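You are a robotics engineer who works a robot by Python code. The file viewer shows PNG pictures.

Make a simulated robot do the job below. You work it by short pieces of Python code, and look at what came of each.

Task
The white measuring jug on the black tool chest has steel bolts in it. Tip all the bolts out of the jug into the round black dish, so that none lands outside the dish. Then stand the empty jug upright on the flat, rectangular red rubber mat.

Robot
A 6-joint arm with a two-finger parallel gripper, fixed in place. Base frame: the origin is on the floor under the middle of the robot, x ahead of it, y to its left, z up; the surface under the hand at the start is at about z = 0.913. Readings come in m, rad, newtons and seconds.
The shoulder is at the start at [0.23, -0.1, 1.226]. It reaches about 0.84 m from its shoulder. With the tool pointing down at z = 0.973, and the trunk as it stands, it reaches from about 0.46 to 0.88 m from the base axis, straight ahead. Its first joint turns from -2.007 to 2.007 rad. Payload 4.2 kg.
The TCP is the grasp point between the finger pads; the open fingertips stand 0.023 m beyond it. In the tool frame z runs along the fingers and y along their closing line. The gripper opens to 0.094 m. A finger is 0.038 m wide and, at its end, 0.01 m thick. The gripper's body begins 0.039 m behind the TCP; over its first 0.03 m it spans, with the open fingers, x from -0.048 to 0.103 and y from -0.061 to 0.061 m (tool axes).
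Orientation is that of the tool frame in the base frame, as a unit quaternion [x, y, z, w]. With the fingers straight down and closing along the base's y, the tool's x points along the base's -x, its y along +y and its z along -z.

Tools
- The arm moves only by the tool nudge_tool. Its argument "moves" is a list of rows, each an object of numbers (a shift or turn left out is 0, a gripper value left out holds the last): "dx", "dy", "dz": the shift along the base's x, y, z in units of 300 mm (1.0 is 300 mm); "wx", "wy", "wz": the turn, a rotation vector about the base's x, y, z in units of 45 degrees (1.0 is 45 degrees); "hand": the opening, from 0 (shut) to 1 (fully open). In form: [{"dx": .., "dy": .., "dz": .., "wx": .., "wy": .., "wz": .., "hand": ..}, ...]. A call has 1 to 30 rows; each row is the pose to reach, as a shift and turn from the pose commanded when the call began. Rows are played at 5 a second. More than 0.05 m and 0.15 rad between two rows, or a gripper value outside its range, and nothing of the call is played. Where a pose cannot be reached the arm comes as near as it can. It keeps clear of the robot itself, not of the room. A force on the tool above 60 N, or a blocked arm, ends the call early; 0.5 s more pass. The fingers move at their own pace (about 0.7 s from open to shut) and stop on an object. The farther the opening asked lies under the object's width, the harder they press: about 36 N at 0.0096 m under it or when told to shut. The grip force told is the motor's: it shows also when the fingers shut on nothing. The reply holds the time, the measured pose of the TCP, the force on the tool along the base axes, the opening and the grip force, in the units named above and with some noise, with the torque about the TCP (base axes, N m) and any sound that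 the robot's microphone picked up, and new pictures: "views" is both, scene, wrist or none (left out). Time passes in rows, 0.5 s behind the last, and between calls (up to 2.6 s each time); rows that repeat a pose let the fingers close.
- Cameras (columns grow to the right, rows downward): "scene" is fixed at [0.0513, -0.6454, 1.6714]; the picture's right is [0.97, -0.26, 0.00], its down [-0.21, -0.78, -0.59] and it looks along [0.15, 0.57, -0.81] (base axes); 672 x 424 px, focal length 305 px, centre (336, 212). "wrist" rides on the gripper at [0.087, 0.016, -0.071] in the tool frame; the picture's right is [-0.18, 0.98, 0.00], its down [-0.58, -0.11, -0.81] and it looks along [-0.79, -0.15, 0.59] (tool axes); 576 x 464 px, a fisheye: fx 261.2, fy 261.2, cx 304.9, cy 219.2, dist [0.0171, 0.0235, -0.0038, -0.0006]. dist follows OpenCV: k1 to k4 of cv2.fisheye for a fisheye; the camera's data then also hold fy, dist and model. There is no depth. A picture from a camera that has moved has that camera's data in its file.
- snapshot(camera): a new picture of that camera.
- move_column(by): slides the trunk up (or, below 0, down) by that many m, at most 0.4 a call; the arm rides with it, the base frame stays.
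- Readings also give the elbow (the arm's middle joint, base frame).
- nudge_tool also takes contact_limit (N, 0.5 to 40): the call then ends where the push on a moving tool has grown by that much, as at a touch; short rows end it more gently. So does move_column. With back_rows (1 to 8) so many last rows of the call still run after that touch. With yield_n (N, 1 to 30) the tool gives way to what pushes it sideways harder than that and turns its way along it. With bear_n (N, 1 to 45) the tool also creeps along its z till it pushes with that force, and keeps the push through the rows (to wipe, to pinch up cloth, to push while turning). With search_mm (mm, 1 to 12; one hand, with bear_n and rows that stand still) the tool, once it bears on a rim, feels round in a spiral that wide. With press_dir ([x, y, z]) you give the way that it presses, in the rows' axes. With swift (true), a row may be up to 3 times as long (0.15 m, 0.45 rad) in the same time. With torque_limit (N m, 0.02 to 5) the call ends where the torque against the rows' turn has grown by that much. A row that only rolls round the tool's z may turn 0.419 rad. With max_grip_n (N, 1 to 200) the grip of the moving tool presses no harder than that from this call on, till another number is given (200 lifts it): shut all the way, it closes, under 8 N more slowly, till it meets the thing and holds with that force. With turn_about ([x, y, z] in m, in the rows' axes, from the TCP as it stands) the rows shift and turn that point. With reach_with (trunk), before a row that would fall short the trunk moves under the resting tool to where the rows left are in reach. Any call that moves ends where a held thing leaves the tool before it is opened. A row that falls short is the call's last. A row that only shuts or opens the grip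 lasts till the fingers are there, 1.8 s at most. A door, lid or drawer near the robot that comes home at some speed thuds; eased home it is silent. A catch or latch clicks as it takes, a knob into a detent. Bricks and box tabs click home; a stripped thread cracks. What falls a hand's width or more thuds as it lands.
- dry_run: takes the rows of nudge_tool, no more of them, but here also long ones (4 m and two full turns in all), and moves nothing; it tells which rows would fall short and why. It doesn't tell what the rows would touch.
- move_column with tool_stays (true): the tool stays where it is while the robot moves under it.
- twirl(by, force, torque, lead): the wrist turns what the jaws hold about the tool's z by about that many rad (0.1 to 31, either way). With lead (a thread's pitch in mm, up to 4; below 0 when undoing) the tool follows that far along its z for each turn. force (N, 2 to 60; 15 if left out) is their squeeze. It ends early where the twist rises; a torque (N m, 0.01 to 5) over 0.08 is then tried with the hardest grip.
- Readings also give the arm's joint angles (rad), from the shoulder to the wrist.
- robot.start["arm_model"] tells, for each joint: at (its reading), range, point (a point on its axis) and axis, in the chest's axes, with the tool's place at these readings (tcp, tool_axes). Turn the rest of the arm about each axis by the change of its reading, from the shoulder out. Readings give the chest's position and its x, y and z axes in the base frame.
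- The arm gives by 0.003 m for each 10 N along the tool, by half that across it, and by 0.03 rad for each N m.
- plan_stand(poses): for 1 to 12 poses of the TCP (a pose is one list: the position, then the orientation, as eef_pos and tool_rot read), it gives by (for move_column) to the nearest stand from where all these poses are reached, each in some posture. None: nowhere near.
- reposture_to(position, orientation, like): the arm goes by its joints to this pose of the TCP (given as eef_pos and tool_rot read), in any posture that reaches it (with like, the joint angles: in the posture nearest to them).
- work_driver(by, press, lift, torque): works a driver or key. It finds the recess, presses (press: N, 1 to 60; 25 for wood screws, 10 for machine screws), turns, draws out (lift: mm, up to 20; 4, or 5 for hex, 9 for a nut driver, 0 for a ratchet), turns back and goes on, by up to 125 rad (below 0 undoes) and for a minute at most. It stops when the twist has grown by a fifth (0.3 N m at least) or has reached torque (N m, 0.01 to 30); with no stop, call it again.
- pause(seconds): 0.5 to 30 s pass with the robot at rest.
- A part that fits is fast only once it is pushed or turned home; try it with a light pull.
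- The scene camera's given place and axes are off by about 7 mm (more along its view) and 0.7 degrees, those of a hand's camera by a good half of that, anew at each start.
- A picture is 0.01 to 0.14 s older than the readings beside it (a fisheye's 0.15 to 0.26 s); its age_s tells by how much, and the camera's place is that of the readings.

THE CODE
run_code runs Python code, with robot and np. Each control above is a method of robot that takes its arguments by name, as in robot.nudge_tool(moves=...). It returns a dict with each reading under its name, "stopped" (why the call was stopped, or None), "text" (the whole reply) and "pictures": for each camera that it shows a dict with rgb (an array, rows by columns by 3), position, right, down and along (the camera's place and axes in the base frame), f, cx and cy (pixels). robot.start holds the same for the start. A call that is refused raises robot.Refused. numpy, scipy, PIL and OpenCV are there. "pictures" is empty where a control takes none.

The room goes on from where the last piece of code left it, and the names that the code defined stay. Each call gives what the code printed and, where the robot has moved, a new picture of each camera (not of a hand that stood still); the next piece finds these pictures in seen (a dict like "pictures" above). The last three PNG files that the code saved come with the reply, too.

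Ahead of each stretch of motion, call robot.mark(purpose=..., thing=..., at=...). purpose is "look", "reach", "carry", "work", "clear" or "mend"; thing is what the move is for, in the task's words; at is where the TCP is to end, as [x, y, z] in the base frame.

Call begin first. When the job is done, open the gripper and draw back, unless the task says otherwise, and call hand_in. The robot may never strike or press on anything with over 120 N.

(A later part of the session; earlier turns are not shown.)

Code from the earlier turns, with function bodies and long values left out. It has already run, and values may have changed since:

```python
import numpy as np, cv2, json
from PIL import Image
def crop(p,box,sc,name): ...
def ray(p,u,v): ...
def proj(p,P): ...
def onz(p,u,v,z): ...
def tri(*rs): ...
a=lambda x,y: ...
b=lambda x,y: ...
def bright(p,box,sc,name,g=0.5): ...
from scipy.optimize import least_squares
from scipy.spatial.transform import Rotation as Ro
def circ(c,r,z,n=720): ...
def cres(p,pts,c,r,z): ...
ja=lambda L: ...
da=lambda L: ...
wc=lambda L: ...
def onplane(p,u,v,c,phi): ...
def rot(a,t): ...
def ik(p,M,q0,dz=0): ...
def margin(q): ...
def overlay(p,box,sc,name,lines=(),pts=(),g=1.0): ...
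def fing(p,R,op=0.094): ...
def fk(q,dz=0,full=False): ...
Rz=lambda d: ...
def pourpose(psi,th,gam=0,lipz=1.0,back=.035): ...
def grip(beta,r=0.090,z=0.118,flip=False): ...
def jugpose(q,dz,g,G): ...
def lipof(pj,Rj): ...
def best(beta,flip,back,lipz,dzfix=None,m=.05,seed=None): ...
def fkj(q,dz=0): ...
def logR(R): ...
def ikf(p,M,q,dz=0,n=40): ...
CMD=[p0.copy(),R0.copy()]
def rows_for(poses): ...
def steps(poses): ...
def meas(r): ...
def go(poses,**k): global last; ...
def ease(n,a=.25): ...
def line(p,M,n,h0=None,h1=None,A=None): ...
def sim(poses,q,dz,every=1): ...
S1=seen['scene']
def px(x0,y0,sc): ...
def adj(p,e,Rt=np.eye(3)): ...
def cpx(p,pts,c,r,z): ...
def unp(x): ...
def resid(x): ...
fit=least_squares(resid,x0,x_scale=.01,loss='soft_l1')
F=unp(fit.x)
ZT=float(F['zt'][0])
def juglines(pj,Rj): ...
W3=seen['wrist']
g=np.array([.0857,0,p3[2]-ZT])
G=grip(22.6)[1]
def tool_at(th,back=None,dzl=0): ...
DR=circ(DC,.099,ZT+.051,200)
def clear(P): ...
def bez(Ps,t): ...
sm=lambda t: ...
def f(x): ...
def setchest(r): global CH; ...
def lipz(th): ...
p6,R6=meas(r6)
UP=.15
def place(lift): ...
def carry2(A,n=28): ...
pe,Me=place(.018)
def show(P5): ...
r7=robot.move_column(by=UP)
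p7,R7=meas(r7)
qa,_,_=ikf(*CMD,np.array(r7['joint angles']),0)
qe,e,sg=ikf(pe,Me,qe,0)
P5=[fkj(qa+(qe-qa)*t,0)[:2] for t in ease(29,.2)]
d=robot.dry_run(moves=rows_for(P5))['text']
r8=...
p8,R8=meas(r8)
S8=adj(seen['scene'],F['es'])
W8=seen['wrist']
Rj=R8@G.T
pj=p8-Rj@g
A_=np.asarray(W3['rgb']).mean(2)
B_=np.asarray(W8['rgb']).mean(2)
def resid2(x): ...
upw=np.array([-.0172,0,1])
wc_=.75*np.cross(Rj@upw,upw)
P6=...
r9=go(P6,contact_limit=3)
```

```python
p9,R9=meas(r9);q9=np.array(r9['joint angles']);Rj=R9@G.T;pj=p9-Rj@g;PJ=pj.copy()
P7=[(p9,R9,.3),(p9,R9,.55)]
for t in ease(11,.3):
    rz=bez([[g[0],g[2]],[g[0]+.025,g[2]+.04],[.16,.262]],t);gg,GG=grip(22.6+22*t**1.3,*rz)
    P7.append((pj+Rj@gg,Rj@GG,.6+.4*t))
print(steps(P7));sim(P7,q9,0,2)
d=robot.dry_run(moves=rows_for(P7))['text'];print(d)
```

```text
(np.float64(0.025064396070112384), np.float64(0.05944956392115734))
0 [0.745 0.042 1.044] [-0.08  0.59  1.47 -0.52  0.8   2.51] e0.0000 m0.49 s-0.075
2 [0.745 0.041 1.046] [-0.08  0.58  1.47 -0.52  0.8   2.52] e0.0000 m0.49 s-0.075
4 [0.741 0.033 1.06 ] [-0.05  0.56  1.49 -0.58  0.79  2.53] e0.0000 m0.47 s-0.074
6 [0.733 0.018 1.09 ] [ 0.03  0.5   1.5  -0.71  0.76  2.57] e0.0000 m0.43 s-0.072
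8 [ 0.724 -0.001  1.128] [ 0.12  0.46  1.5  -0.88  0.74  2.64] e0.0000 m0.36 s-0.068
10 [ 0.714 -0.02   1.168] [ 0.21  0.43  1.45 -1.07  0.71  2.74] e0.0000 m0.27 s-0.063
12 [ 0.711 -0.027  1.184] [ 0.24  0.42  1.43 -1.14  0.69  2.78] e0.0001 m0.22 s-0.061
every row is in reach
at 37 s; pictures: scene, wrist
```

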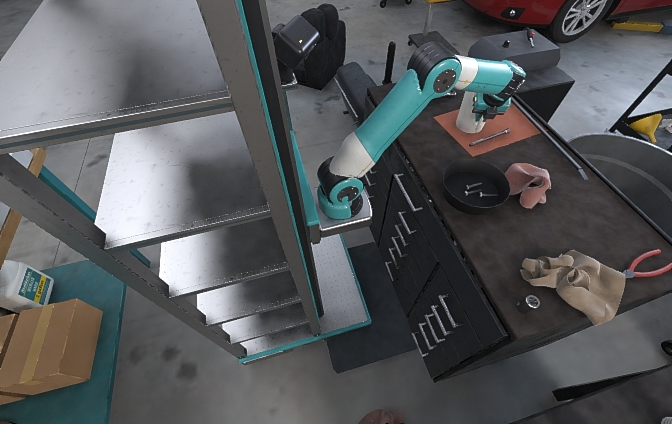

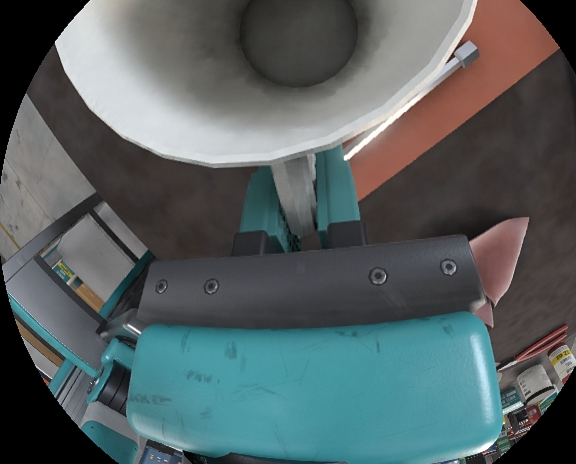

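```python
robot.mark(purpose="clear",thing="empty jug",at=P7[-1][0].tolist())
r10=go(P7)
Sx=robot.snapshot(camera='scene')['pictures']['scene'];Wx=robot.snapshot(camera='wrist')['pictures']['wrist']
bright(Sx,(390,50,600,230),5,'a.png',.65);bright(Wx,(170,0,420,200),5,'b.png',.6)
A_=np.asarray(S1['rgb']).mean(2);B_=np.asarray(Sx['rgb']).mean(2)
Image.fromarray((255*(np.dstack([A_,B_,B_])/255)**.6).astype('uint8')[40:400,350:672]).resize((966,1080),Image.LANCZOS).save('c.png')
```

```text
time_s: 39.9
eef_pos: [0.7123, -0.0253, 1.1813]
tool_rot: [0.775, 0.5, 0.329, -0.203]
force: [-0.1, -1.1, 0.6]
ft_torque: [0.0, -0.02, 0.02]
opening: 0.0914
finger_force: 0.0
joint angles: [0.237, 0.431, 0.0, 1.419, -1.133, 0.698, 2.782]
elbow: [0.404, -0.1389, 1.3278]
joints allow a turn about the tool's z of: [0.175, -5.76]
trunk travel left (down, up): [-0.621, 0.369]
chest position: [0.2115, -0.0009, 1.0341]
chest axes: [[0.9999, 0.0, 0.0173], [0.0, 1.0, 0.0001], [-0.0173, -0.0001, 0.9999]]
err [ 0.0015  0.0014 -0.0025] [-0.0038  0.0042  0.0036]
at 40 s; pictures: scene, wrist, a.png, b.png, c.png
```

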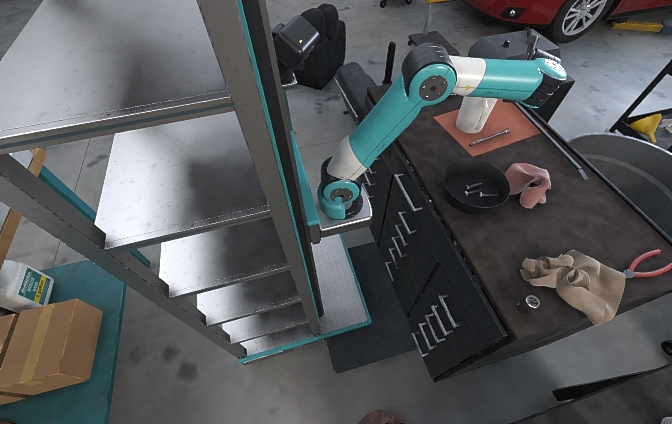

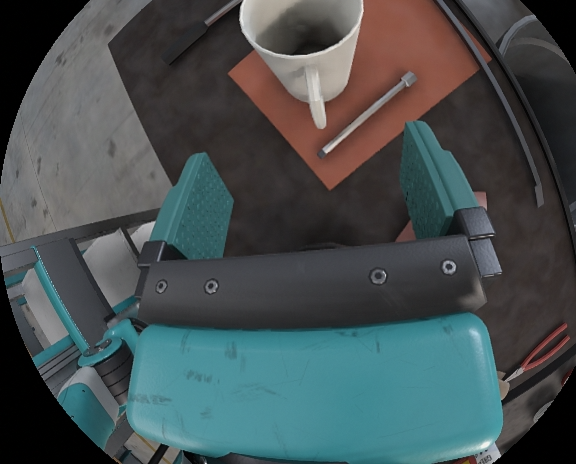

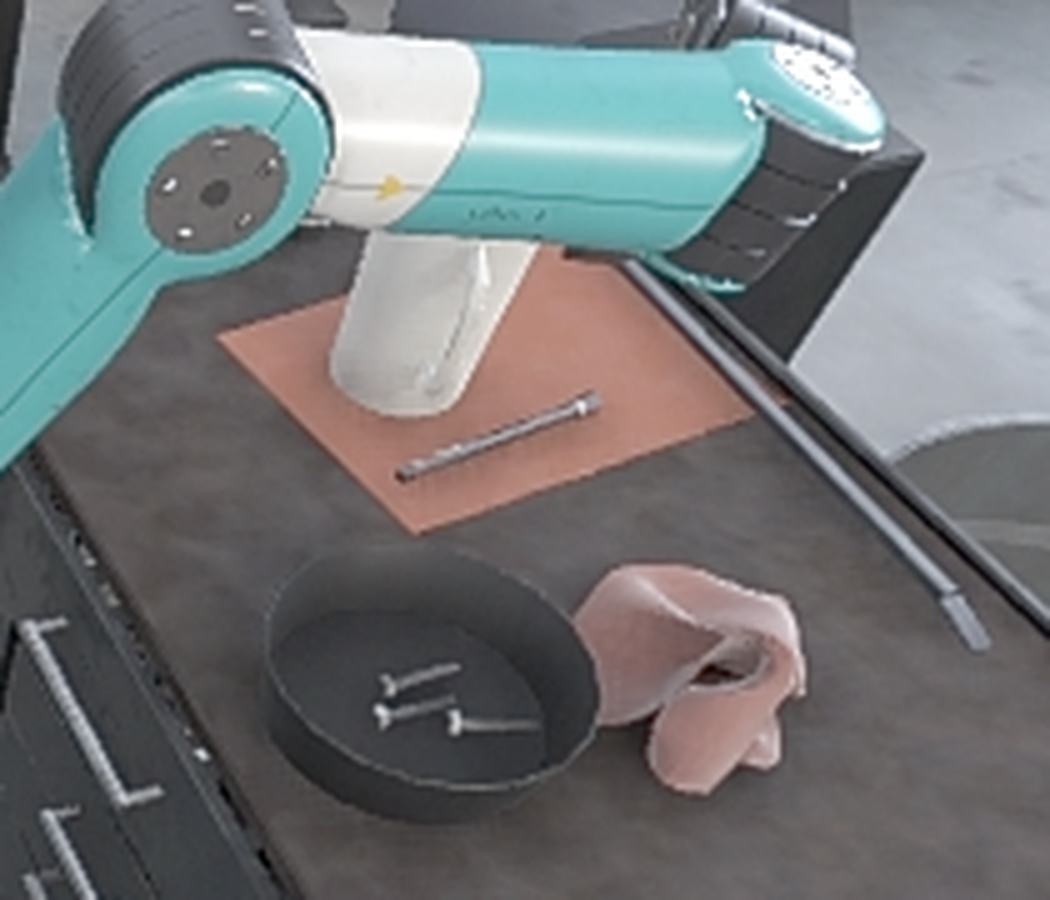

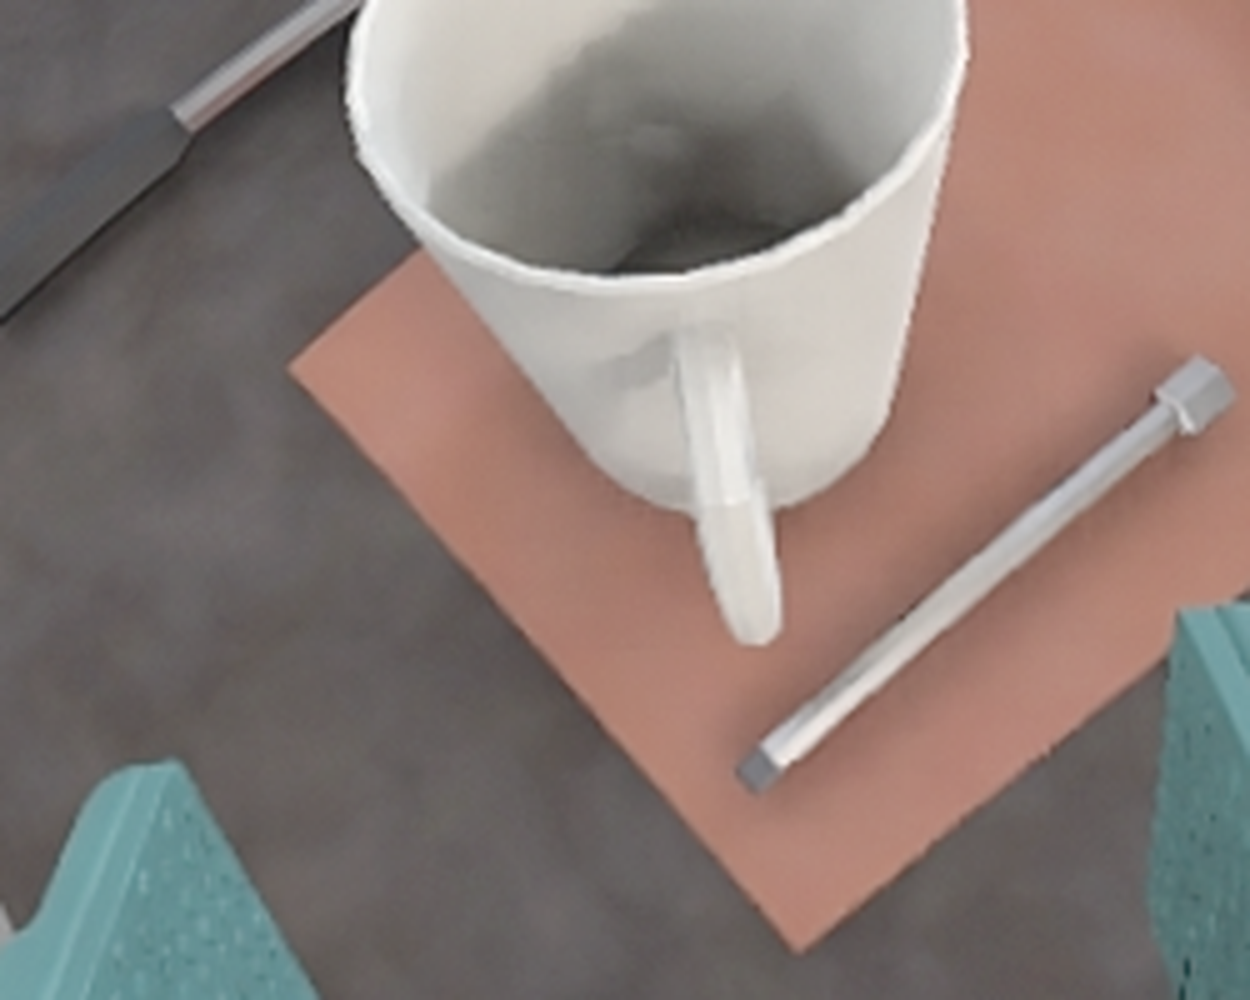

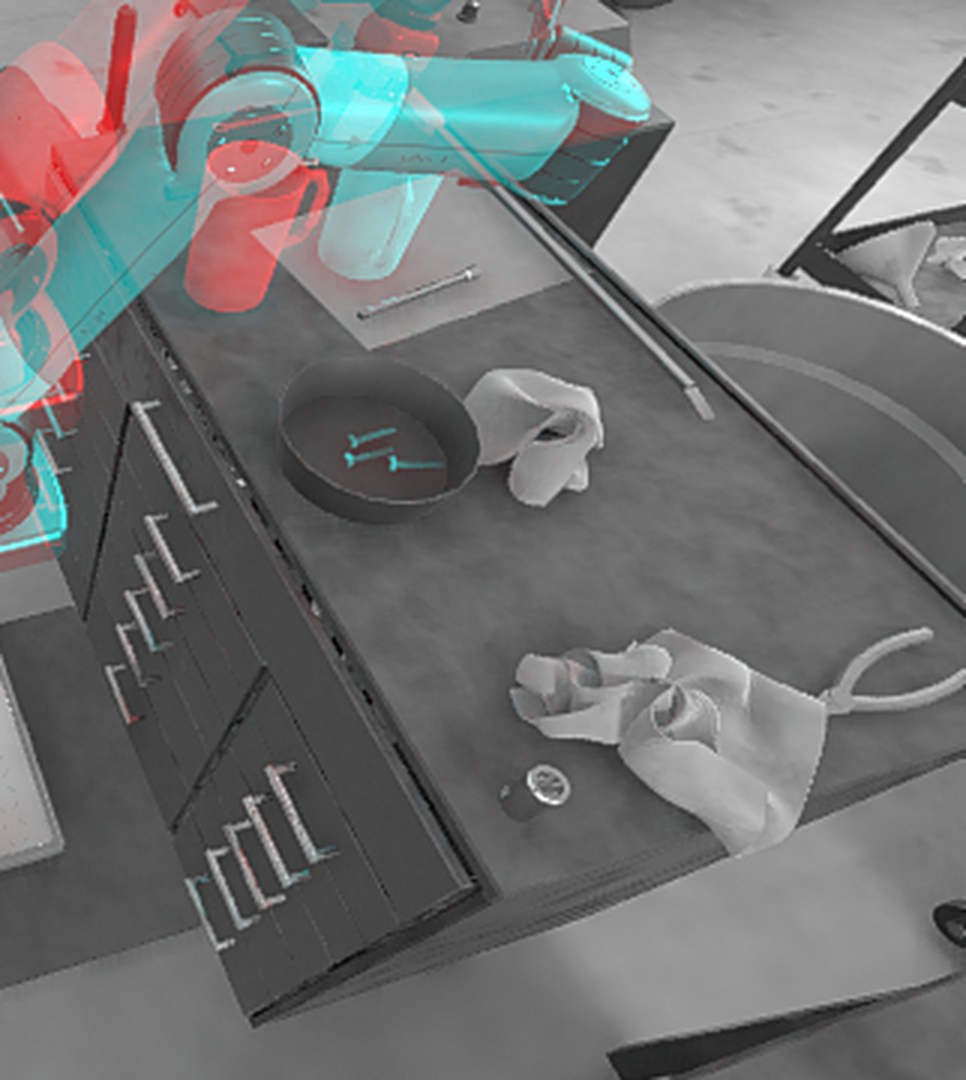

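Request:
hand_in()

```text
Handed in.
```

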